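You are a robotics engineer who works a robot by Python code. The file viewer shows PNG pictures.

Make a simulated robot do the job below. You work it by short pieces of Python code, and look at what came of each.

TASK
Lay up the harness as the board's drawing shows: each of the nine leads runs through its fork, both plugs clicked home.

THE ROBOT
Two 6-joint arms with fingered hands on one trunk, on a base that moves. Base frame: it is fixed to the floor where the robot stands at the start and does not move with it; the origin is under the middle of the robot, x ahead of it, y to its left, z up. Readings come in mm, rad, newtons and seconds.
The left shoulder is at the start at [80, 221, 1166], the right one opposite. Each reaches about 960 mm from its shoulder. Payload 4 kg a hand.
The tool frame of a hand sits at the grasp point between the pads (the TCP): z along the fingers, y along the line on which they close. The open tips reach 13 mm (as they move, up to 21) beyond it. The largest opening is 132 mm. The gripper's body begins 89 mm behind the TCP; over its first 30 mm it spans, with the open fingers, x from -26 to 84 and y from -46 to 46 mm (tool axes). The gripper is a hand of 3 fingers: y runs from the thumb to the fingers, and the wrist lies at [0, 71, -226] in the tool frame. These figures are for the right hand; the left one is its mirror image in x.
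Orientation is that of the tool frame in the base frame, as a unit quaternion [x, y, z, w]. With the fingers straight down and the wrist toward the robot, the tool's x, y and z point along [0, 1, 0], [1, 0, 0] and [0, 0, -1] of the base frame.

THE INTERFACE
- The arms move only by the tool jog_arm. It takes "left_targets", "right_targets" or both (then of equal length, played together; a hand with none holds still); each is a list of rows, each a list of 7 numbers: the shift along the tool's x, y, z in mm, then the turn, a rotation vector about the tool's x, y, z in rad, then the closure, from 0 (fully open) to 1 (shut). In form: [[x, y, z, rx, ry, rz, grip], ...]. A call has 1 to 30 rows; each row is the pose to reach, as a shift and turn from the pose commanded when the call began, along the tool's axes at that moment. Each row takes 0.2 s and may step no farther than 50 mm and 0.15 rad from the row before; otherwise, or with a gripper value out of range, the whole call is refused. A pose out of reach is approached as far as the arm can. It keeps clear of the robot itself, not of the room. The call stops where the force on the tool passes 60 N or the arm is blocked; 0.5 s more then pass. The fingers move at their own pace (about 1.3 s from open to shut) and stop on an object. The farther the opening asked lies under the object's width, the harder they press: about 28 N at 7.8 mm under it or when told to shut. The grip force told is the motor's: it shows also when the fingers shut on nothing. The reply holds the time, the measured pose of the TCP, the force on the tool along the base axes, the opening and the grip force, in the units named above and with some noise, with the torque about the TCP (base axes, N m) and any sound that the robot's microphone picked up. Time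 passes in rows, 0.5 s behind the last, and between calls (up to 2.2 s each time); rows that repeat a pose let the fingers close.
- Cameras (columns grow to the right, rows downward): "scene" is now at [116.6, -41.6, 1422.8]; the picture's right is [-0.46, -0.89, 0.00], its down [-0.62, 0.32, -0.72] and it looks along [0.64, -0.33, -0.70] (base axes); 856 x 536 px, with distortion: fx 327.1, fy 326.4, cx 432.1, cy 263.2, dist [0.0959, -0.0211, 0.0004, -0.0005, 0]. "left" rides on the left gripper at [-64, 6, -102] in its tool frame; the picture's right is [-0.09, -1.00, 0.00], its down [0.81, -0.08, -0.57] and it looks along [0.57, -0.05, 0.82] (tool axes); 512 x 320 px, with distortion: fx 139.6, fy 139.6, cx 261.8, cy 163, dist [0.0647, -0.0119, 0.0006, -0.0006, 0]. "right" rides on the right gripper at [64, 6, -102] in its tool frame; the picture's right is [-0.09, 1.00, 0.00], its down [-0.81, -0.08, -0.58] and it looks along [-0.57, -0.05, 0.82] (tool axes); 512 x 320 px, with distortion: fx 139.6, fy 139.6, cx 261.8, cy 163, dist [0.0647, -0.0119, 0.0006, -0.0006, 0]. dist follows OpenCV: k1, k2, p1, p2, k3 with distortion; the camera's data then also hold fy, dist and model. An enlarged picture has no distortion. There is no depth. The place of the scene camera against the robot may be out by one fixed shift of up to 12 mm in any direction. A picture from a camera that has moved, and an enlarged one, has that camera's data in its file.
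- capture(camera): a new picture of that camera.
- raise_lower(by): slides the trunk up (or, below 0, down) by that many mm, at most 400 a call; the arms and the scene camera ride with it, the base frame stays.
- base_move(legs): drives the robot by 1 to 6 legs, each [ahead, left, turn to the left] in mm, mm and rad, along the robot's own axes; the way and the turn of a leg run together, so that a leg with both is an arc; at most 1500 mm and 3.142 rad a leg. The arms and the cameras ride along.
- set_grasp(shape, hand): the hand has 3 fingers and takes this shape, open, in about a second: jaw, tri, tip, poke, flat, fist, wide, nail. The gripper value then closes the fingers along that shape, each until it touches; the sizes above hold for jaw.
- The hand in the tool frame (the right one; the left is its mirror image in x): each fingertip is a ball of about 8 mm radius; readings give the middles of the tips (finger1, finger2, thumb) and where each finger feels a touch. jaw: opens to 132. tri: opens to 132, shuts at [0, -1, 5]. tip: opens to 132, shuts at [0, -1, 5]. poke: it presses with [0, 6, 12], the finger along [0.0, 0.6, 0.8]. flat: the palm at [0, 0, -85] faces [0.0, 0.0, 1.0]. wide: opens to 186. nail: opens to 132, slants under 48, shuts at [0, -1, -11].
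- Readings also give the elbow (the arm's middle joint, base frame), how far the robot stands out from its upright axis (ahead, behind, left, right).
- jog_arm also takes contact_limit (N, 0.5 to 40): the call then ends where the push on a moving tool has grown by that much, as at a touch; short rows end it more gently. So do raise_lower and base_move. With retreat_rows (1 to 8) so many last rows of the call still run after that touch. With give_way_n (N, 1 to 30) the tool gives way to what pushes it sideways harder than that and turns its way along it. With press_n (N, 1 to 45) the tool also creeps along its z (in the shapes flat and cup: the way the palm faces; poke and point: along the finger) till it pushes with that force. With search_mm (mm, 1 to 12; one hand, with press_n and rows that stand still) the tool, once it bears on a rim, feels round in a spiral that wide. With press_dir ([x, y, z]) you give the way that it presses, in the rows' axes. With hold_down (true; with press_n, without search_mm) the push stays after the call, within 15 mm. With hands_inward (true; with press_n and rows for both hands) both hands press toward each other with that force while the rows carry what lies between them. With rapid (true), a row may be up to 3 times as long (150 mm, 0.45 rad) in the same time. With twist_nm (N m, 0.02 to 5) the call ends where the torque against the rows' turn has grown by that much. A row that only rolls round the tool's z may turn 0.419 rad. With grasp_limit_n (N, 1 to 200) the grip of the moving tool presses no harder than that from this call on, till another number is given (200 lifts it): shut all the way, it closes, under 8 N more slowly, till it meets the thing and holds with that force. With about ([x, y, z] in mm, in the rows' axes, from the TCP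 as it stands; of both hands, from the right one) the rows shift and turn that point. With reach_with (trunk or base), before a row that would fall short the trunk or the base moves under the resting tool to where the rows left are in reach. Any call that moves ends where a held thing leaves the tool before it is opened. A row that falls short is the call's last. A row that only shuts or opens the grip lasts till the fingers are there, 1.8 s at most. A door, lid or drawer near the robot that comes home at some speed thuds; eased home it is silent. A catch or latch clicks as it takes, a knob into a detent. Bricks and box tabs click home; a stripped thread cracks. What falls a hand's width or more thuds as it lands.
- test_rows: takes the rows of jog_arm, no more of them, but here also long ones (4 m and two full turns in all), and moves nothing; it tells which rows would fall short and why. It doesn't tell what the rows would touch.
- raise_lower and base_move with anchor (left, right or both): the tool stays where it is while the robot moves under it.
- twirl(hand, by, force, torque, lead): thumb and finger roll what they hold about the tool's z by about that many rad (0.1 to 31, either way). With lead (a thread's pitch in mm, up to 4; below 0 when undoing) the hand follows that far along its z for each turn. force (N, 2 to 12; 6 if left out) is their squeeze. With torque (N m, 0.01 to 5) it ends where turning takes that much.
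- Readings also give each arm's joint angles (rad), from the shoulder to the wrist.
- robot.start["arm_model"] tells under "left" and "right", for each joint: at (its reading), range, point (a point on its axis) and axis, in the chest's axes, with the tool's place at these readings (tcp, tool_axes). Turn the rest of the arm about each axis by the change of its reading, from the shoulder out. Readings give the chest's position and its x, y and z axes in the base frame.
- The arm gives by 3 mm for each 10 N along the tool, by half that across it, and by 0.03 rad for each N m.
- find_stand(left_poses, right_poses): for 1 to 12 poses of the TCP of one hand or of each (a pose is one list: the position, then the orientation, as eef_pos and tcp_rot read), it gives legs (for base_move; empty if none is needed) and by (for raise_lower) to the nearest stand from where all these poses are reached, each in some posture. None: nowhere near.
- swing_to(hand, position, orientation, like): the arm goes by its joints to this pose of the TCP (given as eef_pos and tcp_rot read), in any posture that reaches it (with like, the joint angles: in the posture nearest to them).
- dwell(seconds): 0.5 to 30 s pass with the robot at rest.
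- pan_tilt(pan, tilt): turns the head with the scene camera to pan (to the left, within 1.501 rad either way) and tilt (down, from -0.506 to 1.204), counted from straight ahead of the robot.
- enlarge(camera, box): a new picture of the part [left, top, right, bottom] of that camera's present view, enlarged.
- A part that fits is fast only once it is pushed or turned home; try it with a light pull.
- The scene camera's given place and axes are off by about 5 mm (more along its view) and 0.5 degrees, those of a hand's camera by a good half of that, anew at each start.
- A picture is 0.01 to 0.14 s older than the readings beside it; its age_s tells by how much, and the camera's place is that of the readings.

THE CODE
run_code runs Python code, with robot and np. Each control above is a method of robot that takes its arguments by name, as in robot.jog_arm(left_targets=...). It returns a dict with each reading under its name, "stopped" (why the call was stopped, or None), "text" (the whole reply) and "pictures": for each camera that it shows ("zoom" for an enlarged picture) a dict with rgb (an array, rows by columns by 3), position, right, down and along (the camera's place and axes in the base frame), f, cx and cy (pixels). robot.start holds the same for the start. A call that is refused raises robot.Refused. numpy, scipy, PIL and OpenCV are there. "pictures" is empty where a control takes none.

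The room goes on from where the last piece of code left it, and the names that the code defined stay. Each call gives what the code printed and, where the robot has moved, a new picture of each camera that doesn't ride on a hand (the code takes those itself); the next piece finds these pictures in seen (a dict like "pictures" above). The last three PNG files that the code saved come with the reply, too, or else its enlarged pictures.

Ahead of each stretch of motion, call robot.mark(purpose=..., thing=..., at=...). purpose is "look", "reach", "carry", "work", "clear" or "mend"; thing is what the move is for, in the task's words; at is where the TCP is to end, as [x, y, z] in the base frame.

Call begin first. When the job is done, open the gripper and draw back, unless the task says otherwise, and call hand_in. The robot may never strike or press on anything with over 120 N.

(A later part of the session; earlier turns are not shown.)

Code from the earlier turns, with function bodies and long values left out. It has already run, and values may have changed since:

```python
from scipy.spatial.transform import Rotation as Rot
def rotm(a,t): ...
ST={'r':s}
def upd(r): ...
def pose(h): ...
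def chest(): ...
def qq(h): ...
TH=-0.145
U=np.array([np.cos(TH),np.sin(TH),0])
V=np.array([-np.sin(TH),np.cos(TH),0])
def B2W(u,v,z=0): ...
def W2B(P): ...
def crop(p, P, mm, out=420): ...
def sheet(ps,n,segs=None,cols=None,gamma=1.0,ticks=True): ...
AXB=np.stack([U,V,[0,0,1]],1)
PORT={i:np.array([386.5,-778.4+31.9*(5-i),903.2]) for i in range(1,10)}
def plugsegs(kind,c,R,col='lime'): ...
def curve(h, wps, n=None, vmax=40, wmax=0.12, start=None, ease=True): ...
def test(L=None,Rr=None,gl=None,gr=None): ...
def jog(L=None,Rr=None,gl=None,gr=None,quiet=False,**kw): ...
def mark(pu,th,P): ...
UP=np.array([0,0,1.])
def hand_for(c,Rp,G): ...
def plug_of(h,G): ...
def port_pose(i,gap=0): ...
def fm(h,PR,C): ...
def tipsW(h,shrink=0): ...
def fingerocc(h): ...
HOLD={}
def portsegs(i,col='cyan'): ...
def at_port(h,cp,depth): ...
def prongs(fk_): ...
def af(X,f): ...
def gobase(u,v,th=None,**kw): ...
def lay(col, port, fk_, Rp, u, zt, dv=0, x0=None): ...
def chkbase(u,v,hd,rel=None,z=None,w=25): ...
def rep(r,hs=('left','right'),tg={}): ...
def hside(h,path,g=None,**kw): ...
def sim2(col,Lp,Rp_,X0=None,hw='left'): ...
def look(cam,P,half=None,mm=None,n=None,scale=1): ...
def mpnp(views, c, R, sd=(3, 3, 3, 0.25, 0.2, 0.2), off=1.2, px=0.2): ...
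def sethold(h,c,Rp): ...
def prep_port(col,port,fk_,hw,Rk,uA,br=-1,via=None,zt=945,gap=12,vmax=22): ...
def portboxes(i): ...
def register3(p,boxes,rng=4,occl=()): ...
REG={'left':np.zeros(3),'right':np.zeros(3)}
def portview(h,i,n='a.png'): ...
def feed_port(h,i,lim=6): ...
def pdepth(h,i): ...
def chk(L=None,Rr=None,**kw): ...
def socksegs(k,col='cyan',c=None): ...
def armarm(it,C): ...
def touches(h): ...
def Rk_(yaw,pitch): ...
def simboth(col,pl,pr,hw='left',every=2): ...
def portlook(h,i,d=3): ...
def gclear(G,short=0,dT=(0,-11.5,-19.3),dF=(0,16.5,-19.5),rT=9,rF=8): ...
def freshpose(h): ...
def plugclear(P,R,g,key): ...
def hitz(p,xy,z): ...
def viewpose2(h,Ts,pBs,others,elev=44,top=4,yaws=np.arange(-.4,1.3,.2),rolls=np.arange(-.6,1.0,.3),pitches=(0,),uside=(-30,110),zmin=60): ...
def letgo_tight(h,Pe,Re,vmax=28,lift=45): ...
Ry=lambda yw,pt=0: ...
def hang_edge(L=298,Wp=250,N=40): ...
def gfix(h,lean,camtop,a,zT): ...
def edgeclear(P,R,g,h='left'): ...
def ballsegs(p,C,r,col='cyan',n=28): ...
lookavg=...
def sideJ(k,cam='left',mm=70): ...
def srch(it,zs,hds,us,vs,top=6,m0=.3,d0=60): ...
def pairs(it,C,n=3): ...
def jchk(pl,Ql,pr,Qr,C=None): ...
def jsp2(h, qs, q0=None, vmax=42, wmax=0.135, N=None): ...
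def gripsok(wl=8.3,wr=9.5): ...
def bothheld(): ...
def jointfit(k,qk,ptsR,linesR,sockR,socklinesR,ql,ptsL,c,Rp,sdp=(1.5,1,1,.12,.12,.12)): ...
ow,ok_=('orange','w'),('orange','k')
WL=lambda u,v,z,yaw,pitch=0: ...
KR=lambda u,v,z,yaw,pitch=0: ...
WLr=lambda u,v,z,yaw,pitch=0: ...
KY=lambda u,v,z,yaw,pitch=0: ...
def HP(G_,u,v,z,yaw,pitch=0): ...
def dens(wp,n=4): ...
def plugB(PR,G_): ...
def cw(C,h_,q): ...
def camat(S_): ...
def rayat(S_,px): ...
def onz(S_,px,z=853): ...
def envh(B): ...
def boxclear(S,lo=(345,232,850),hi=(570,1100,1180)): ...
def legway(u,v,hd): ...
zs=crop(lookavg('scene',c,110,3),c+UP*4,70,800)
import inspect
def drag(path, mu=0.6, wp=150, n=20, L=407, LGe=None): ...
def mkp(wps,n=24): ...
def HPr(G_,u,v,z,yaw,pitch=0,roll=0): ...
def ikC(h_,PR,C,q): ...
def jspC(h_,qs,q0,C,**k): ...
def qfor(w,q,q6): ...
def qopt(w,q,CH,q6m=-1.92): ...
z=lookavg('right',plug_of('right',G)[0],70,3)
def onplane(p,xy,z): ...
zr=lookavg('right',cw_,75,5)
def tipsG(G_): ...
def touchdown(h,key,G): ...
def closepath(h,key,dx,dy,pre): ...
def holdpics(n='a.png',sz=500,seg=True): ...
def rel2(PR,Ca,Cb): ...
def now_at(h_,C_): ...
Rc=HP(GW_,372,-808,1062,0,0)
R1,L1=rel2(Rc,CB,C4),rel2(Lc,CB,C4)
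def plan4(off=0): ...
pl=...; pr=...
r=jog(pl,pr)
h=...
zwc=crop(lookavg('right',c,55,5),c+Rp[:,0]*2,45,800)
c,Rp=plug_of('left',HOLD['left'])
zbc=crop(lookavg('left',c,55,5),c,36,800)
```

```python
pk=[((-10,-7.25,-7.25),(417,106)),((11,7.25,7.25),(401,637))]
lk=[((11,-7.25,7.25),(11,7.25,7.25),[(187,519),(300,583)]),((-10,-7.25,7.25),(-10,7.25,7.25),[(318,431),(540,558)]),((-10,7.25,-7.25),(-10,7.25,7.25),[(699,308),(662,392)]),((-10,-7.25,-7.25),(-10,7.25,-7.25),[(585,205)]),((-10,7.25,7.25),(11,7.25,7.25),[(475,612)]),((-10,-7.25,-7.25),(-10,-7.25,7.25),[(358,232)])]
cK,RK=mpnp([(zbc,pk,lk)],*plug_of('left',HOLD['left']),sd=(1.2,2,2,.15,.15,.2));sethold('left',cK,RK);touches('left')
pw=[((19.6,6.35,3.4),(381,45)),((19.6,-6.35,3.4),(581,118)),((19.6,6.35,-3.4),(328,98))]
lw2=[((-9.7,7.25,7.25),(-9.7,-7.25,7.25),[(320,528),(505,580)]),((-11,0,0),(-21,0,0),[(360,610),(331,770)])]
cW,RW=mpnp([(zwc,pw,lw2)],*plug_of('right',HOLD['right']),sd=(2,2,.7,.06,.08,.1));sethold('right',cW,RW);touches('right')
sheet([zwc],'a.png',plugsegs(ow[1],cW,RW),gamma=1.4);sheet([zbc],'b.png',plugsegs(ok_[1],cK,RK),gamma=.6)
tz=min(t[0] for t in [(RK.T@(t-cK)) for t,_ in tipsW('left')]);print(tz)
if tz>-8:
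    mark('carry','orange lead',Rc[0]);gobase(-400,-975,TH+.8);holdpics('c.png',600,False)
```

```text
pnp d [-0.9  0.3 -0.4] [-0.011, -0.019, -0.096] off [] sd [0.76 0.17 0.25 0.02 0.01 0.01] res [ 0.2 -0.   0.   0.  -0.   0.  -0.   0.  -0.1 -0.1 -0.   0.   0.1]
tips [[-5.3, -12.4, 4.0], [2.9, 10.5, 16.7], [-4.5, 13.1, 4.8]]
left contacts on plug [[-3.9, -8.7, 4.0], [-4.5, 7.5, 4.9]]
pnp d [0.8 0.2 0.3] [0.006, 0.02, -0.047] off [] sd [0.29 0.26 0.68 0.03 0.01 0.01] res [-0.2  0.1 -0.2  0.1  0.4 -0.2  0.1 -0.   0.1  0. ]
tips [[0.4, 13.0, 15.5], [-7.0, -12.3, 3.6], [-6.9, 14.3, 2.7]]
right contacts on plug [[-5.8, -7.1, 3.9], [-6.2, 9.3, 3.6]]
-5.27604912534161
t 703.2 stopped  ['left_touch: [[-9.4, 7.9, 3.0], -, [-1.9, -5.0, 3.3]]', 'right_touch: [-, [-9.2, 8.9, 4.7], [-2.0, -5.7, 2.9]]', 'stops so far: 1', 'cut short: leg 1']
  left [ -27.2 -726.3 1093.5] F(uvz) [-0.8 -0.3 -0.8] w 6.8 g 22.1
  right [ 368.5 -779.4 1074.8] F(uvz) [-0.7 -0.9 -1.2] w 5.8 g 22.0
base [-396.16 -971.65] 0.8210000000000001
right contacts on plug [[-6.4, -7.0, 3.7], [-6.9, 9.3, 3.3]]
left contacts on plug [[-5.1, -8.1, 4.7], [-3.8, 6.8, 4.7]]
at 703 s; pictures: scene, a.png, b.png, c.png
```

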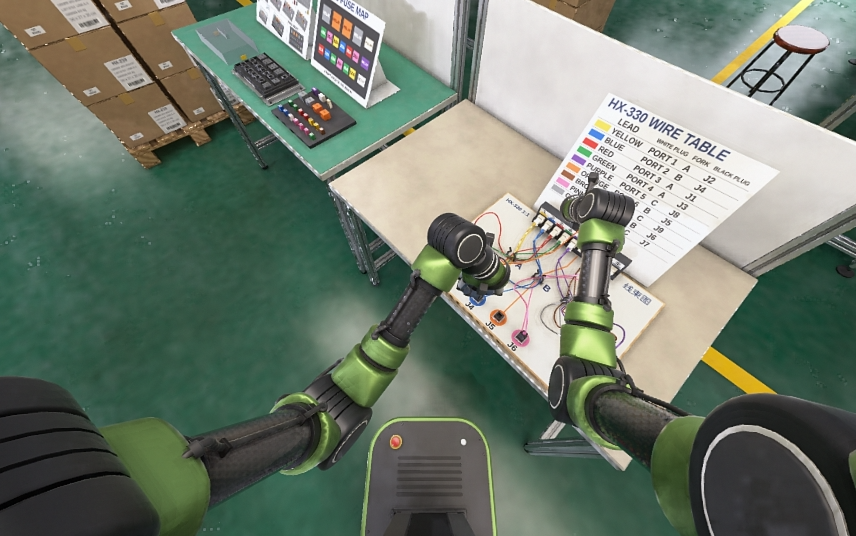

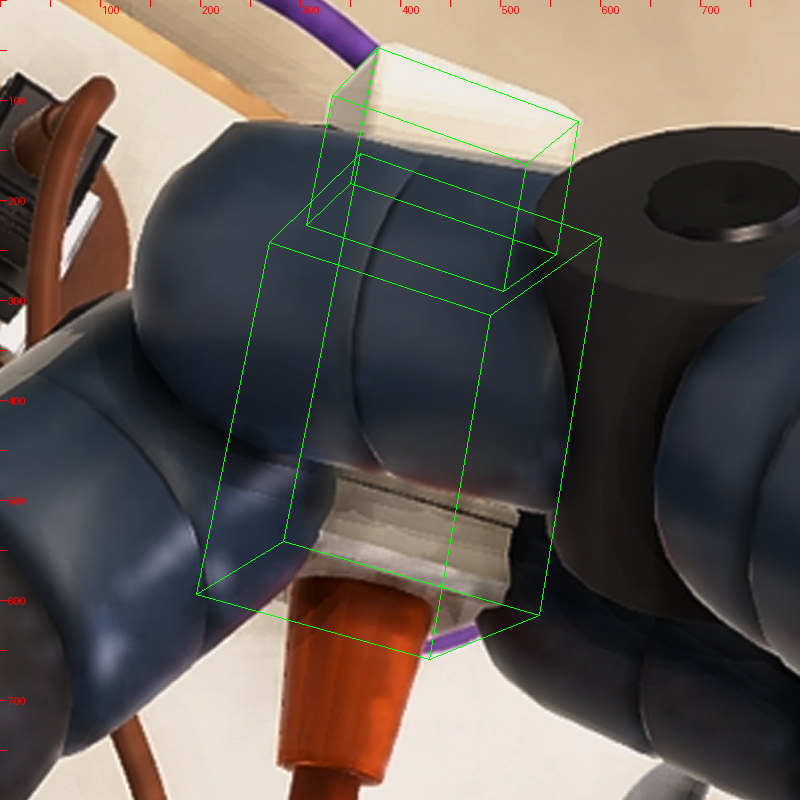

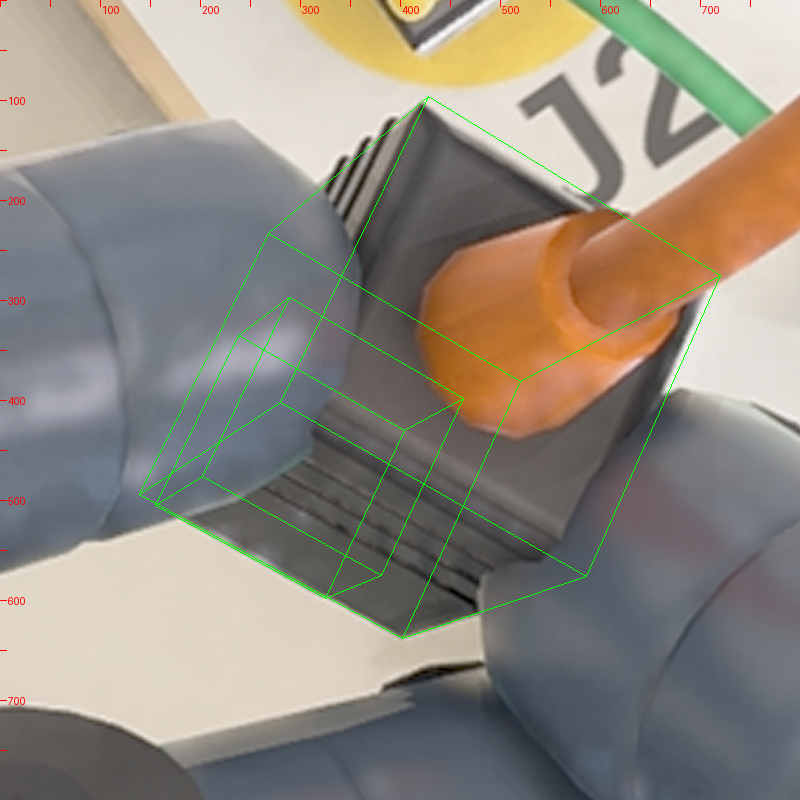

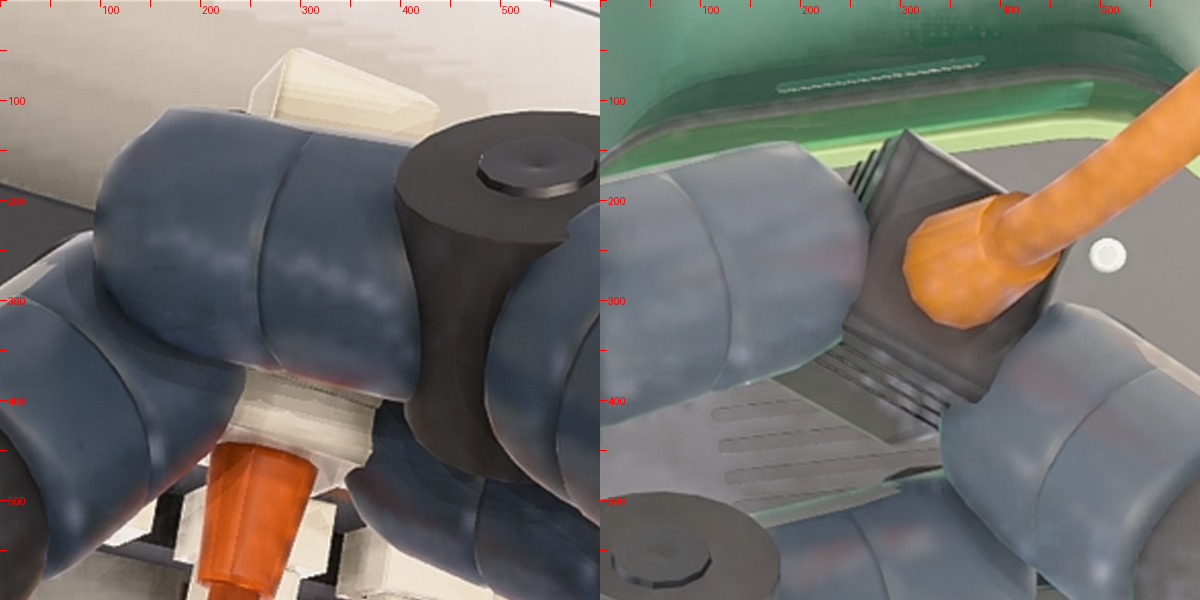

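```python
print([l for l in ST['r']['text'].split('\n') if 'short' in l or 'base' in l or 'sound' in l])
h='right';z=look(h,B2W(*PORT[6])-U*15,mm=170);zr=register3(z,portboxes(6),occl=fingerocc(h));print(AXB.T@(zr['position']-z['position']))
sheet([z],'a.png',portsegs(6)+portsegs(5)+portsegs(7),gamma=1.2)
zs=look('scene',B2W(200,-790,900),mm=520);sheet([zs],'b.png',socksegs('J5')+socksegs('J4')+[(B2W(*a_),B2W(*b_),'cyan') for a_,b_ in prongs('B')]+portsegs(1))
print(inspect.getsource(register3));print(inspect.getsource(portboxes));print(REG)
```

```text
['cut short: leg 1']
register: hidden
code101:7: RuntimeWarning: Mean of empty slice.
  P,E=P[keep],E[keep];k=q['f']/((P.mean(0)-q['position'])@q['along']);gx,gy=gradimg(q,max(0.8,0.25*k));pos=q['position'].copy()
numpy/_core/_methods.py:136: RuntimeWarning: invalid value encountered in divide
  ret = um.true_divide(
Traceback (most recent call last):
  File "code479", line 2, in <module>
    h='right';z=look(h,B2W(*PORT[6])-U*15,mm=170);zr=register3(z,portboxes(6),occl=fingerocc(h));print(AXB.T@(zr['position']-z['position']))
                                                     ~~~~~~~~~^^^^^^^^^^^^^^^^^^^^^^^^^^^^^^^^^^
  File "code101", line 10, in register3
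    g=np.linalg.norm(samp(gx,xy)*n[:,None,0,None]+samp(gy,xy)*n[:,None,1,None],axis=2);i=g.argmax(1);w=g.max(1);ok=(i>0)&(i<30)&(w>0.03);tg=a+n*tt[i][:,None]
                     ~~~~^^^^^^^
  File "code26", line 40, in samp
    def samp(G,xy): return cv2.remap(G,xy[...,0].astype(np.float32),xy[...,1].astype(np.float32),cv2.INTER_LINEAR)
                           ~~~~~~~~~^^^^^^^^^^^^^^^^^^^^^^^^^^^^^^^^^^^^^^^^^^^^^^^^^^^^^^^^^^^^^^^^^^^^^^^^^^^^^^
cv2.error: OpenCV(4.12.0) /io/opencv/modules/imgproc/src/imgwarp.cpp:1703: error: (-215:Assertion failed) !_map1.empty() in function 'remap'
at 703 s; pictures: 2250_zoom.png
```

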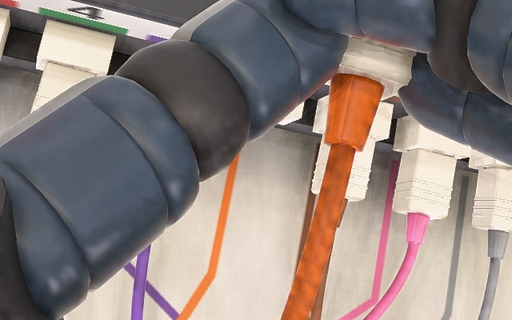

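```python
print(ST['r']['text'][-700:])
z=look('right',B2W(*PORT[6])-U*15,mm=260);sg=sum([plugsegs('w',*port_pose(i,0)) for i in(2,3,4,5,7,8,9)],[]);sheet([crop(z,B2W(*PORT[6])-U*25,250,900)],'a.png',sg,gamma=1.2)
zs=look('scene',B2W(200,-790,900),mm=520);sheet([zs],'b.png',socksegs('J5')+socksegs('J4')+[(B2W(*a_),B2W(*b_),'cyan') for a_,b_ in prongs('B')]+sg)
print(REG)
```

```text
18]
right_contact_force: [-0.8, -0.8, -1.2]
right_ft_torque: [0.0, 0.01, 0.0]
right_grip_width: 5.8
right_grasp_force: 22.0
right_shape: tip
right_fingertips: [[12.0, -2.0, 0.5], [-12.1, 13.3, 4.8], [0.0, -10.3, 2.8]]
right_touch: [-, [-9.2, 8.9, 4.7], [-2.0, -5.7, 2.9]]
right_joint angles: [0.257, 0.225, 0.0, 1.618, 0.183, -1.164, 1.443]
right_elbow: [210.6, -887.5, 1193.6]
trunk travel left (down, up): [-804.0, 36.0]
robot x, y, heading: [-102.7, -816.7, 0.676]
stands out: [682.0, 290.0, 321.0, 454.0]
chest position: [-96.3, -814.2, 1550.4]
chest axes: [[0.7801, 0.6257, -0.0026], [-0.6257, 0.7801, 0.0001], [0.0021, 0.0016, 1.0]]
head pan, tilt: [0.0, 1.051]
stops so far: 1
cut short: leg 1
{'left': array([ 0.53, -0.4 , -0.37]), 'right': array([0.96, 0.65, 0.2 ])}
at 703 s; pictures: a.png, b.png
```

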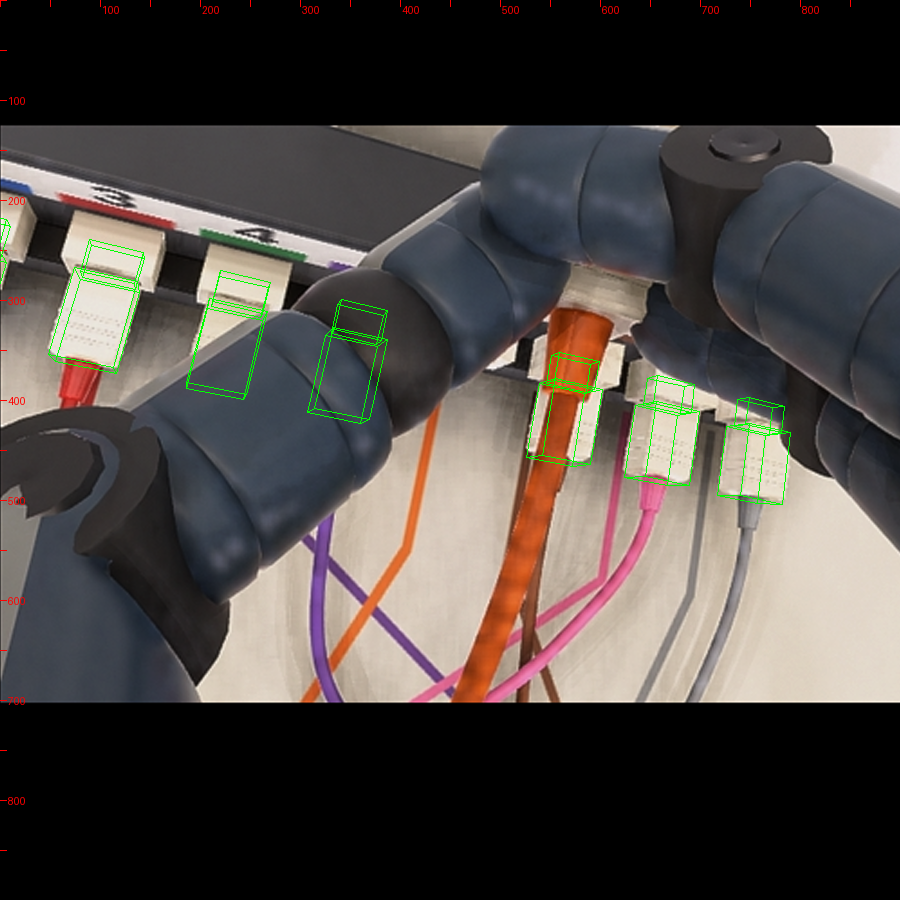

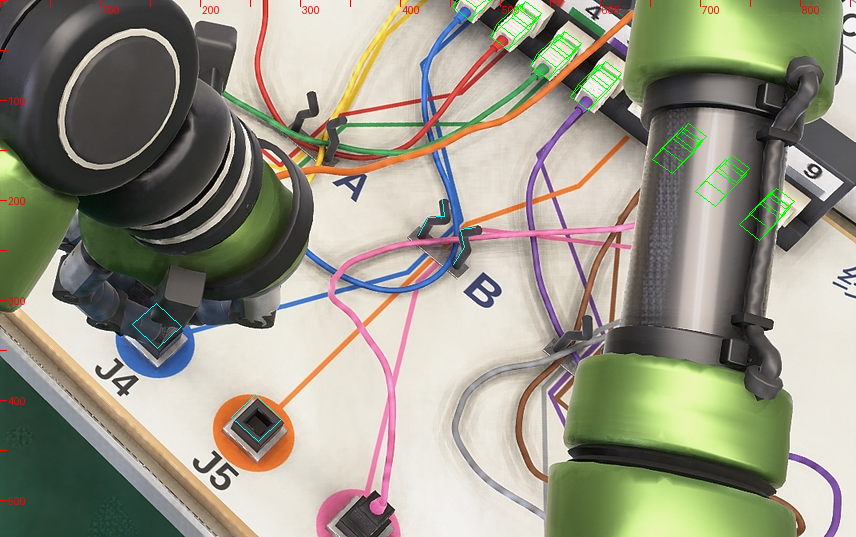

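```python
REG['right']=np.zeros(3);Rk=Rk_(.15,.9)
pl,pr=prep_port('orange',6,'B','right',Rk,8,zt=945,gap=11,vmax=22)
ok=chk(pl,pr)&test(pl,pr);simboth('orange',pl,pr,hw='right',every=2);print(len(pr),[W2B(p[0]).round().tolist() for p in pr])
C=chest();print(fm('left',pl[-1],C),fm('right',pr[-1],C),armarm([('left',pl[-1]),('right',pr[-1])],C))
```

```text
black at [   8. -722. 1068.] ((-0.0, 945.0, 21.0), 182) (np.float64(3.042932038066672), 0.012214762238800614)
left 9 rows; joint margin 0.35@0 jump 0.01 clear tips 196@8 fingers 232 body 289 cam 239 arm 1129 q_end [-0.63  0.19  0.    1.82  0.59 -1.57  2.09]
right 9 rows; joint margin 0.48@4 jump 0.08 clear tips 22@8 fingers 38 body 47 cam 127 arm 192 q_end [ 0.28  0.17  0.    1.2   0.31 -0.7   1.23]
arm-arm 104@1
left plug clearance min 194@8 end 194
right plug clearance min 27@8 end 27
test: every row is in reach
lead (row,tension,low z) [(0, -138, 1006), (2, -153, 974), (4, -136, 947), (6, -81, 924), (8, 97, 903)]
9 [[360.0, -784.0, 1061.0], [350.0, -789.0, 1042.0], [341.0, -795.0, 1020.0], [335.0, -799.0, 998.0], [332.0, -803.0, 976.0], [331.0, -805.0, 955.0], [335.0, -806.0, 937.0], [342.0, -805.0, 923.0], [349.0, -805.0, 912.0]]
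0.43 [-0.6, 0.2, 1.8, 0.6, -1.6, 2.1] 0.55 [0.3, 0.2, 1.2, 0.3, -0.7, 1.2] 118.57111427671262
at 703 s; pictures: scene
```

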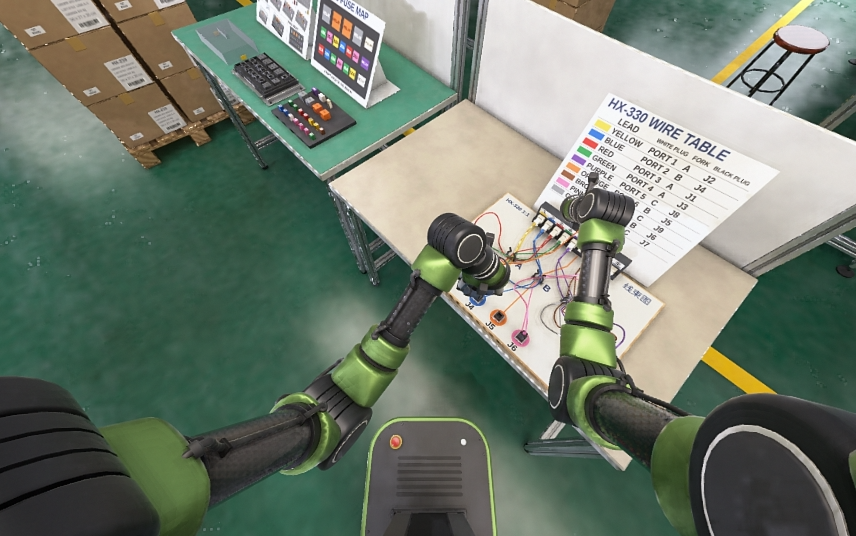

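```python
for u_,zt_ in((8,935),(20,940),(30,945),(40,945)):
    a=lay('orange',6,'B',Rk,u_,zt_);Lx=hand_for(a[0],Rk,HOLD['left']);X,ten,zm=sim2('orange',Lx,pr[-1],hw='right');print(u_,zt_,W2B(a[0]).round(),a[1:3],'chord',np.linalg.norm(a[3][0]-a[3][-1]).round(),'before feed',af(X,'B'),ten,fm('left',Lx,C),round(armarm([('left',Lx),('right',pr[-1])],C)))
```

```text
8 935 [   8. -721. 1057.] ((-0.0, 935.0, 22.0), 89) chord 386.0 before feed (-5.3, 911.4, 23.0) -59 0.47 [-0.6, 0.2, 1.7, 0.6, -1.5, 2.1] 109
20 940 [  20. -724. 1072.] ((0.4, 940.1, 23.0), 56) chord 382.0 before feed (-4.6, 915.8, 24.0) -69 0.45 [-0.6, 0.3, 1.7, 0.6, -1.6, 2.1] 99
30 945 [  30. -730. 1085.] ((0.0, 945.1, 23.0), 35) chord 378.0 before feed (-4.6, 919.9, 26.0) -76 0.44 [-0.7, 0.3, 1.7, 0.6, -1.6, 2.1] 90
40 945 [  40. -735. 1092.] ((0.1, 945.4, 24.0), -8) chord 373.0 before feed (-3.7, 920.6, 27.0) -93 0.44 [-0.7, 0.3, 1.7, 0.6, -1.6, 2.1] 81
at 703 s; pictures: none, as the robot has not moved
```

```python
Lx=hand_for(B2W(12,-724,1070),Rk,HOLD['left']);print(sim2('orange',Lx,hand_for(*port_pose(6,0),HOLD['right']),hw='right')[1:])
pl=curve('left',[Lx],n=len(pr));ok=chk(pl,pr)&test(pl,pr)
if ok:
    mark('carry','orange lead, white plug to port 6',pr[-1][0]);r=jog(pl,pr,contact_limit=8) if 0 else jog(pl,pr)
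    h='right';print(freshpose(h));p=portview(h,6);touches(h)
    zs=look('scene',B2W(300,-800,900),mm=300);sheet([zs],'b.png')
```

```text
(131, 903)
left 9 rows; joint margin 0.35@0 jump 0.02 clear tips 198@8 fingers 234 body 282 cam 234 arm 1130 q_end [-0.64  0.23  0.    1.76  0.58 -1.56  2.09]
right 9 rows; joint margin 0.48@4 jump 0.08 clear tips 22@8 fingers 38 body 47 cam 127 arm 192 q_end [ 0.28  0.17  0.    1.2   0.31 -0.7   1.23]
arm-arm 99@4
left plug clearance min 184@8 end 184
right plug clearance min 27@8 end 27
test: every row is in reach
t 705.5 stopped  ['left_touch: [[-9.2, 7.9, 4.2], -, [-2.2, -4.9, 3.3]]', 'right_touch: [-, [-9.0, 9.6, 4.8], [-1.1, -3.6, 3.1]]', 'stops so far: 1']
  left [   7.5 -730.3 1079.8] F(uvz) [0.6 1.2 0.2] w 6.8 g 22.0 miss [ 0.6 -2.2  0.9] 0.002
  right [ 348.3 -806.9  910.9] F(uvz) [ 0.2 -0.2 -0.2] w 6.0 g 22.3 miss [-0.6 -2.1 -1.1] 0.005
[ 0.4 -0.   1.6]
register right [-2.  -0.1 -0.6] score 0.54 230
 with depth [-1.1 -0.2 -1.1]
expected [[418.0, 292.0], [405.0, 687.0], [381.0, 814.0]]
right contacts on plug [[-6.0, -7.5, 4.0], [-5.7, 7.9, 4.7]]
at 706 s; pictures: scene, a.png, b.png
```

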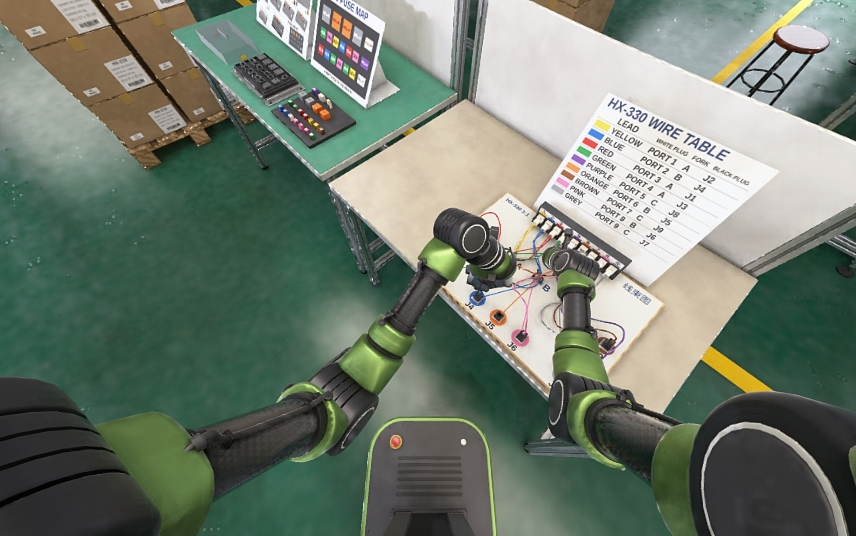

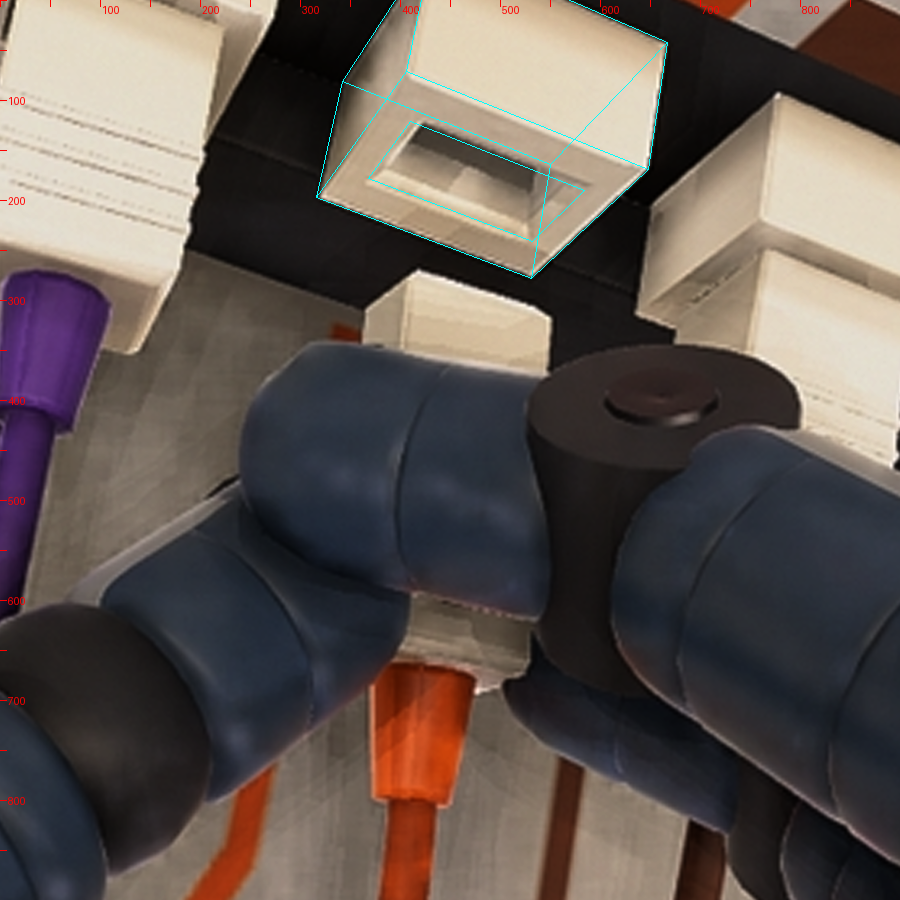

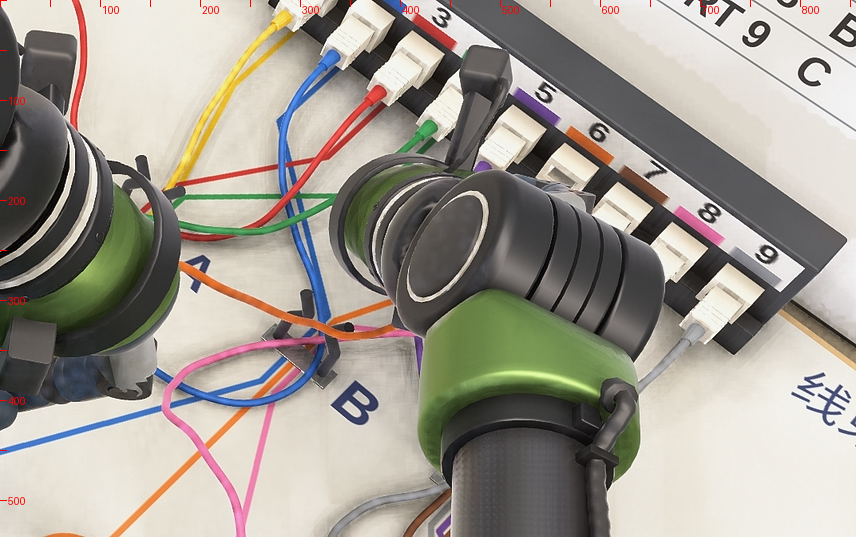

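```python
h='right';c,Rp=plug_of(h,HOLD[h]);zz=lookavg(h,c,60,5);zwc=crop(zz,c+Rp[:,0]*2,48,850);sheet([zwc],'a.png',plugsegs('w',c,Rp),gamma=1.0);sheet([zwc],'b.png',None,gamma=.8)
print(np.array(ST['r']['right_fingertips']))
```

```text
[[ 12.   -2.    0.5]
 [-11.9  15.1   6.5]
 [  0.1  -8.4   2.8]]
at 706 s; pictures: a.png, b.png
```

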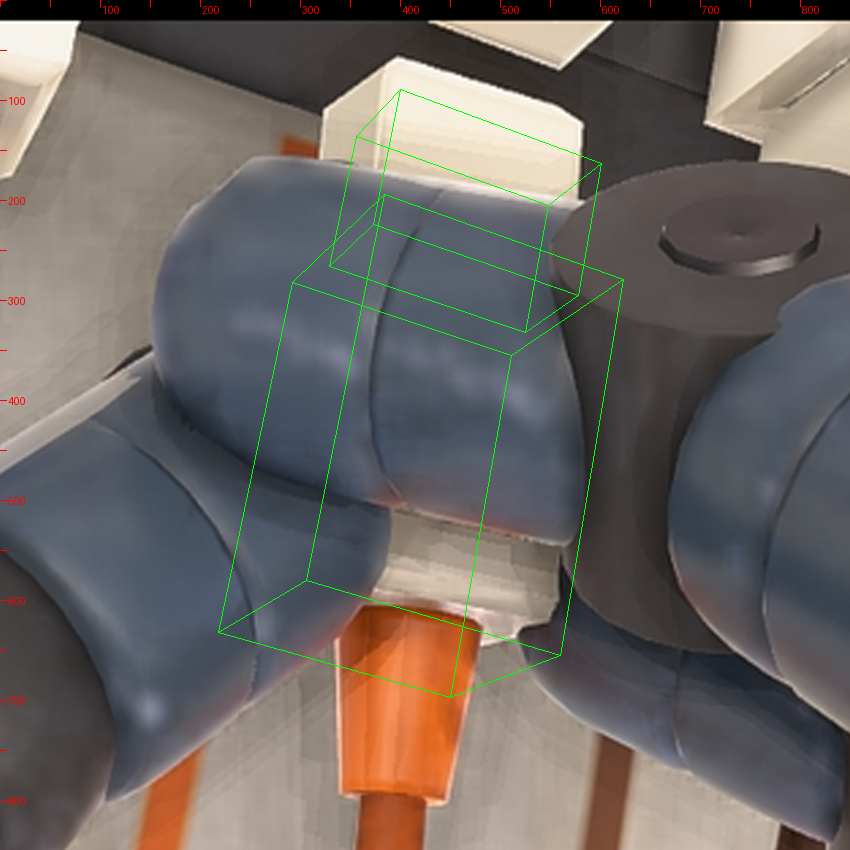

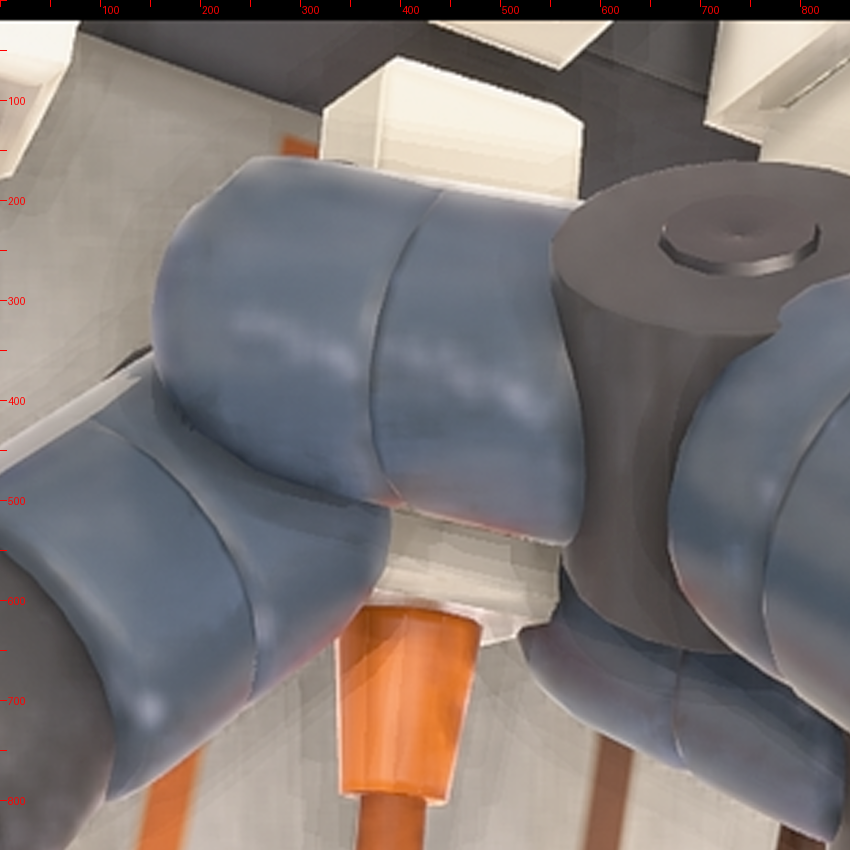

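```python
pw=[((19.6,6.35,3.4),(385,62)),((19.6,-6.35,3.4),(583,122)),((19.6,6.35,-3.4),(323,112))]
lw2=[((-9.7,7.25,7.25),(-9.7,-7.25,7.25),[(385,566),(552,600)]),((-11,0,0),(-21,0,0),[(408,635),(394,797)]),((19.6,6.35,3.4),(11,6.35,3.4),[(376,165)]),((19.6,-6.35,3.4),(11,-6.35,3.4),[(579,198)])]
for sdz in(.7,2):
    cW,RW=mpnp([(zwc,pw,lw2)],c,Rp,sd=(2,2,sdz,.08,.1,.15));t_=[(RW.T@(t-cW)).round(1).tolist() for t,_ in tipsW(h)];print(t_)
    if sdz==.7: c1,R1_=cW,RW
sheet([zwc],'a.png',plugsegs('w',c1,R1_)+[(c1+R1_@np.array([-11,4.4,0]),c1+R1_@np.array([-21,3.3,0]),'cyan'),(c1+R1_@np.array([-11,-4.4,0]),c1+R1_@np.array([-21,-3.3,0]),'cyan')],gamma=.9)
print(W2B(c1),Rot.from_matrix(AXB.T@R1_).as_euler('ZYX').round(3))
```

```text
pnp d [ 1.1 -0.1  0.6] [0.066, -0.018, 0.105] off [] sd [0.35 0.27 0.71 0.03 0.01 0.01] res [-0.1  0.1 -0.1  0.1  0.6 -0.2  0.   0.   0.1  0.  -0.1 -0.2]
[[1.1, 14.0, 14.0], [-7.6, -12.9, 3.8], [-6.0, 13.7, 2.3]]
pnp d [0.3 0.5 2.2] [0.07, 0.003, 0.098] off [] sd [0.61 0.47 1.3  0.03 0.02 0.01] res [-0.1  0.  -0.1  0.1  0.5 -0.2  0.  -0.1  0.1  0.  -0.2 -0.1]
[[1.3, 13.3, 12.4], [-6.9, -13.7, 2.2], [-5.5, 12.9, 0.5]]
[ 356.36 -812.56  904.25] [ 0.1  -0.02  0.06]
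at 706 s; pictures: a.png
```

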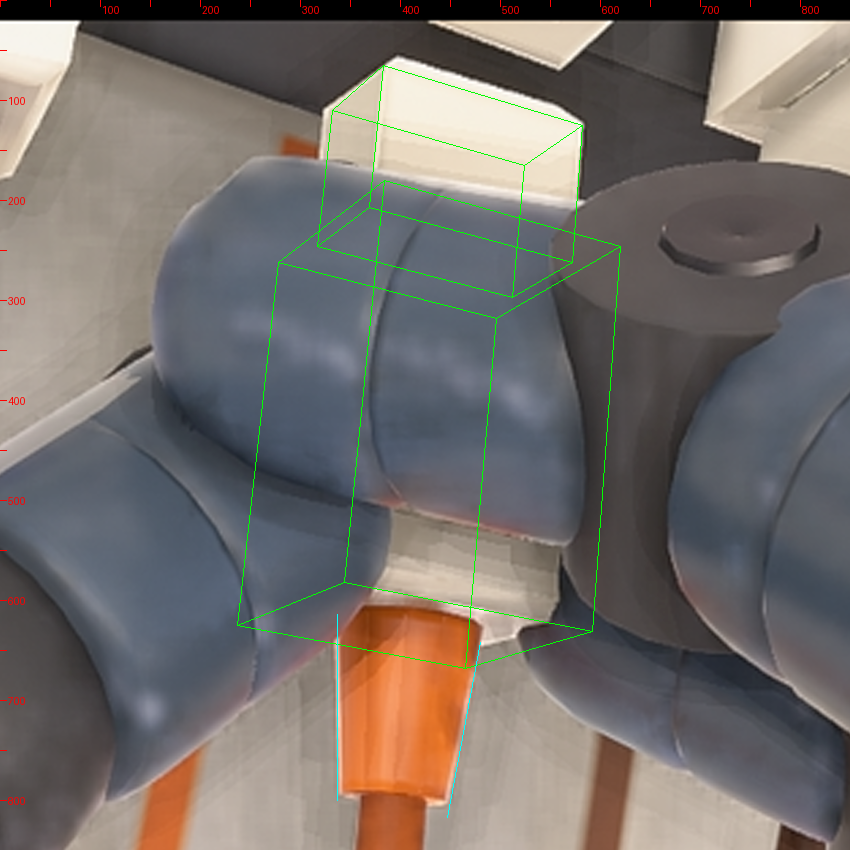

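```python
cW,RW=mpnp([(zwc,pw,lw2)],c,Rp,sd=(2,2,.9,.06,.1,.15));RW=RW@rotm([0,0,1],-.02);nose=cW+RW@rotm([0,0,1],.02)@[19,0,0];cW=nose-RW@[19,0,0];sethold(h,cW,RW)
print([gclear((HOLD[h][0],HOLD[h][1],-12.),s).tolist() for s in(0,3,6)])
mark('work','orange white plug into port 6',at_port(h,B2W(*PORT[6]),9)[0]);r=feed_port(h,6,lim=6);print(freshpose(h));touches(h);p=portlook(h,6,d=max(pdepth(h,6),0));print(pdepth(h,6))
```

```text
pnp d [0.9 0.  0.9] [0.062, -0.014, 0.103] off [] sd [0.42 0.33 0.88 0.03 0.02 0.01] res [-0.1  0.1 -0.1  0.1  0.6 -0.2  0.   0.   0.1  0.  -0.1 -0.2]
tips [[0.8, 13.4, 13.8], [-7.2, -13.6, 3.4], [-6.2, 13.0, 2.0]]
[[-5.6, 1.8, 17.3], [-3.6, 2.7, 17.3], [-1.7, 4.1, 17.3]]
t 709.0 stopped stopped in row 13 (right hand): the force on the tool changed by as much as ['right_touch: [-, [-8.8, 11.3, 5.3], [-0.5, -3.0, 2.6]]', 'stops so far: 1']
  right [ 361.5 -803.6  910.9] F(uvz) [-2.3 -0.2  1.1] w 5.6 g 22.2 miss [-10.1   0.2  -1.1] 0.008
depth 0.9
[0.1 1.  0.3]
right contacts on plug [[-6.7, -8.6, 4.3], [-5.8, 8.1, 4.3]]
register right [-0.8 -0.7  0.1] score 0.54 152
 with depth [-0.2 -1.  -0.5]
1.933112207081685
at 709 s; pictures: scene, a.png
```

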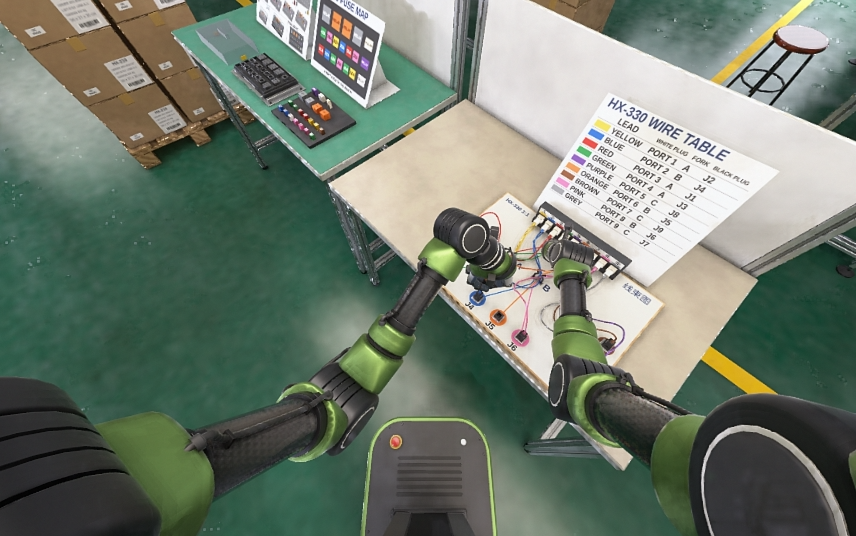

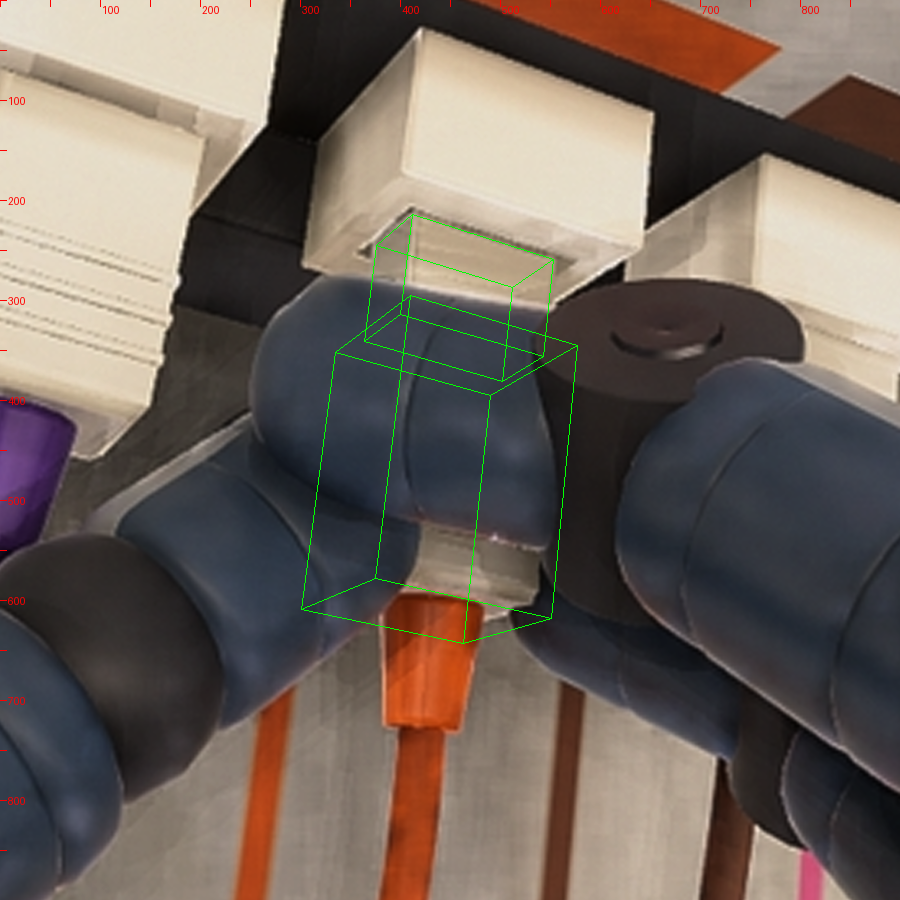

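```python
zz=lookavg(h,B2W(*PORT[6])-U*10,60,6);q=crop(zz,B2W(*PORT[6])-U*12-REG[h],50,1000);q2=dict(q);q2['position']=q['position']+REG[h]
sheet([q2],'a.png',None,gamma=1.2);sheet([q2],'b.png',portsegs(6)+plugsegs('w',*port_pose(6,9.1-1.9)),gamma=1.2);print(np.array(ST['r']['right_fingertips']))
```

```text
[[ 12.1  -0.8  -0.2]
 [-12.1  14.9   6.4]
 [ -0.4  -7.    1.7]]
at 709 s; pictures: a.png, b.png
```

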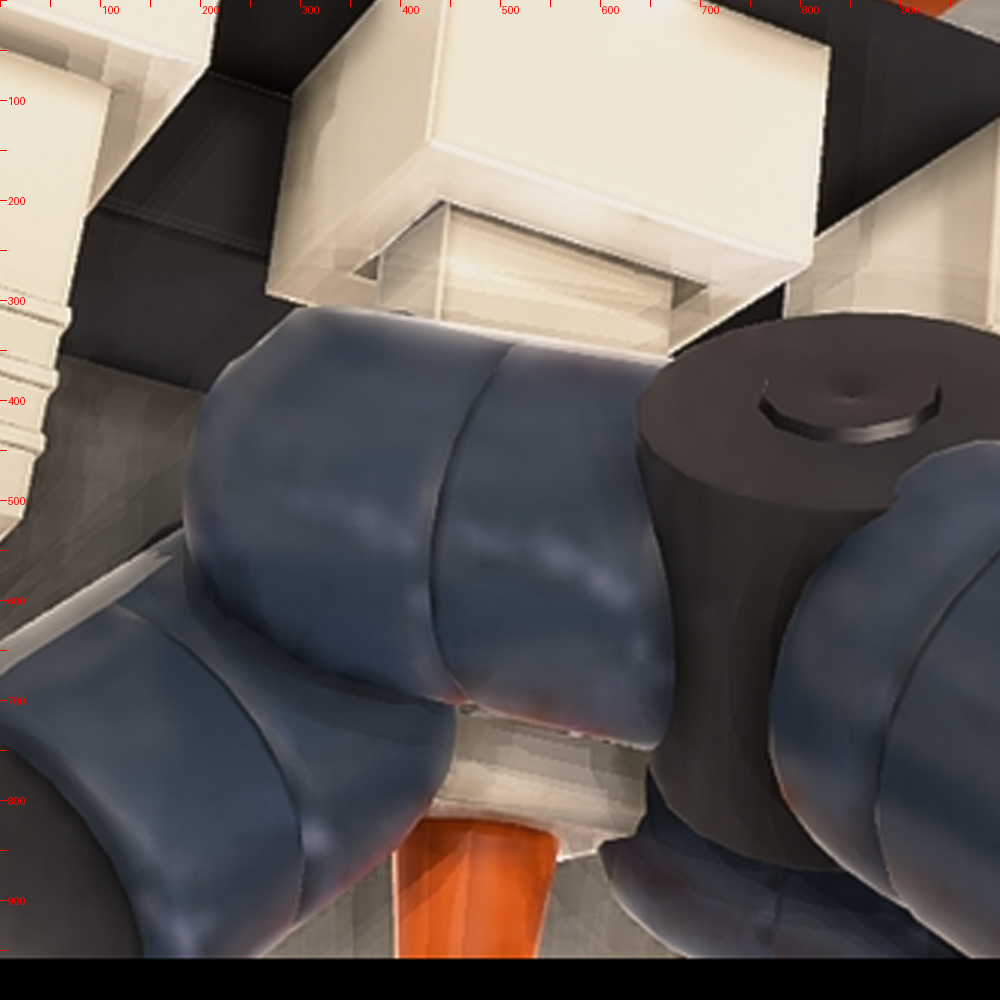

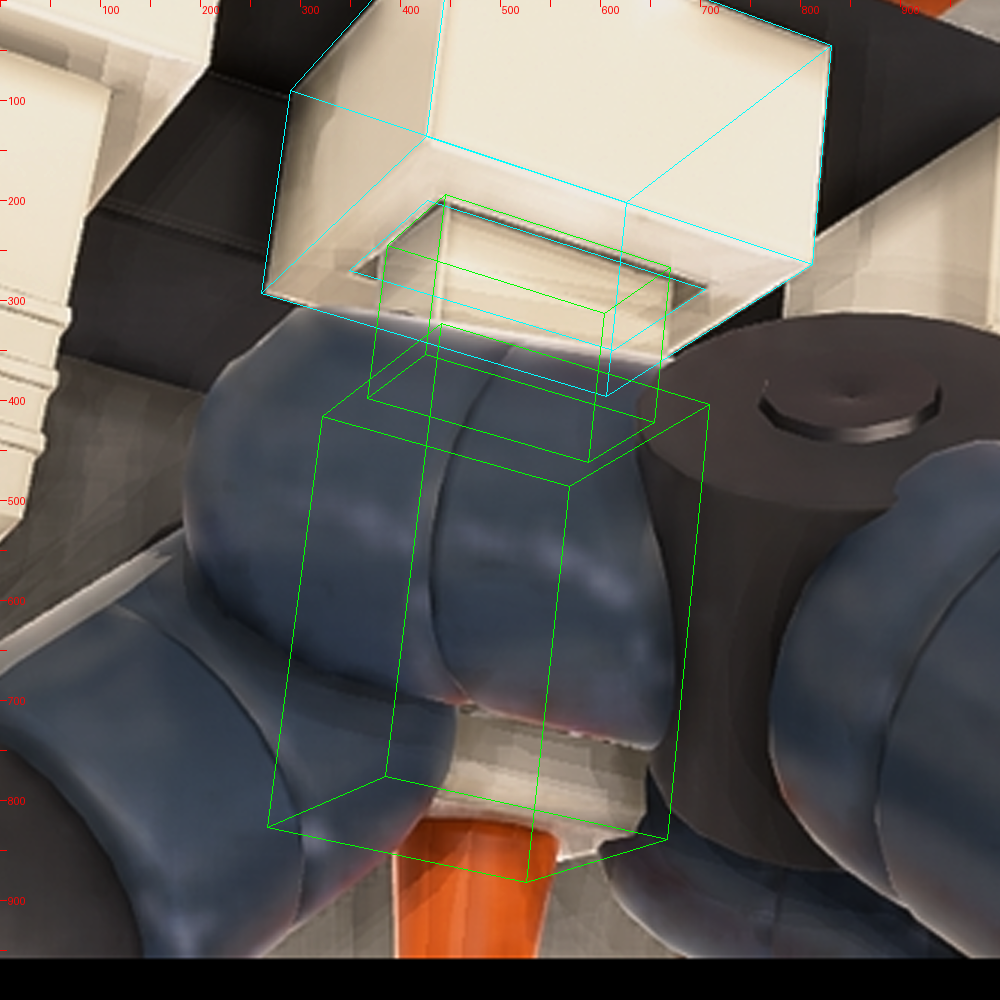

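```python
P,R=pose(h);path=[(P+V*min(1,(i+1)/2)*1.1+UP*.3*min(1,(i+1)/2)+U*d,R) for i,d in enumerate(np.arange(.5,13,1.0))]
r=hside(h,path,contact_limit=10);print(freshpose(h));touches(h);print(np.array(ST['r']['right_fingertips']).tolist(),'depth',pdepth(h,6))
def mouth(d=None):
    z=look(h,B2W(*PORT[6])-U*15,mm=135);zr=register3(z,portboxes(6),occl=fingerocc(h));REG[h]=zr['position']-z['position'];d=pdepth(h,6) if d is None else d
    zz=lookavg(h,B2W(*PORT[6])-U*14,100,4);q=crop(zz,B2W(*PORT[6])-U*14-REG[h],70,1000);q['position']=q['position']+REG[h];sheet([q],'a.png',plugsegs('w',*port_pose(6,9.1-d)),gamma=1.1);print('depth',round(d,1));return q
q=mouth()
```

```text
t 711.5 stopped stopped in row 10 (right hand): the force on the tool changed by as much as ['right_touch: [-, [-9.1, 11.7, 5.6], [-1.1, -2.4, 1.9]]', 'stops so far: 1']
  right [ 363.5 -800.2  911.3] F(uvz) [-4.3 -2.9  2. ] w 5.5 g 22.1 miss [-10.6   1.3  -0.2] 0.011
[ 2.3 -1.1  0.4]
right contacts on plug [[-6.6, -9.2, 4.1], [-6.6, 7.5, 4.7]]
[[12.1, -0.8, -0.2], [-12.4, 16.2, 6.9], [-0.4, -7.0, 1.7]] depth 6.033202926955819
register right [-1.6 -1.   0. ] score 0.58 90
 with depth [-0.8 -1.6 -1.7]
depth 5.5
at 712 s; pictures: scene, a.png
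```

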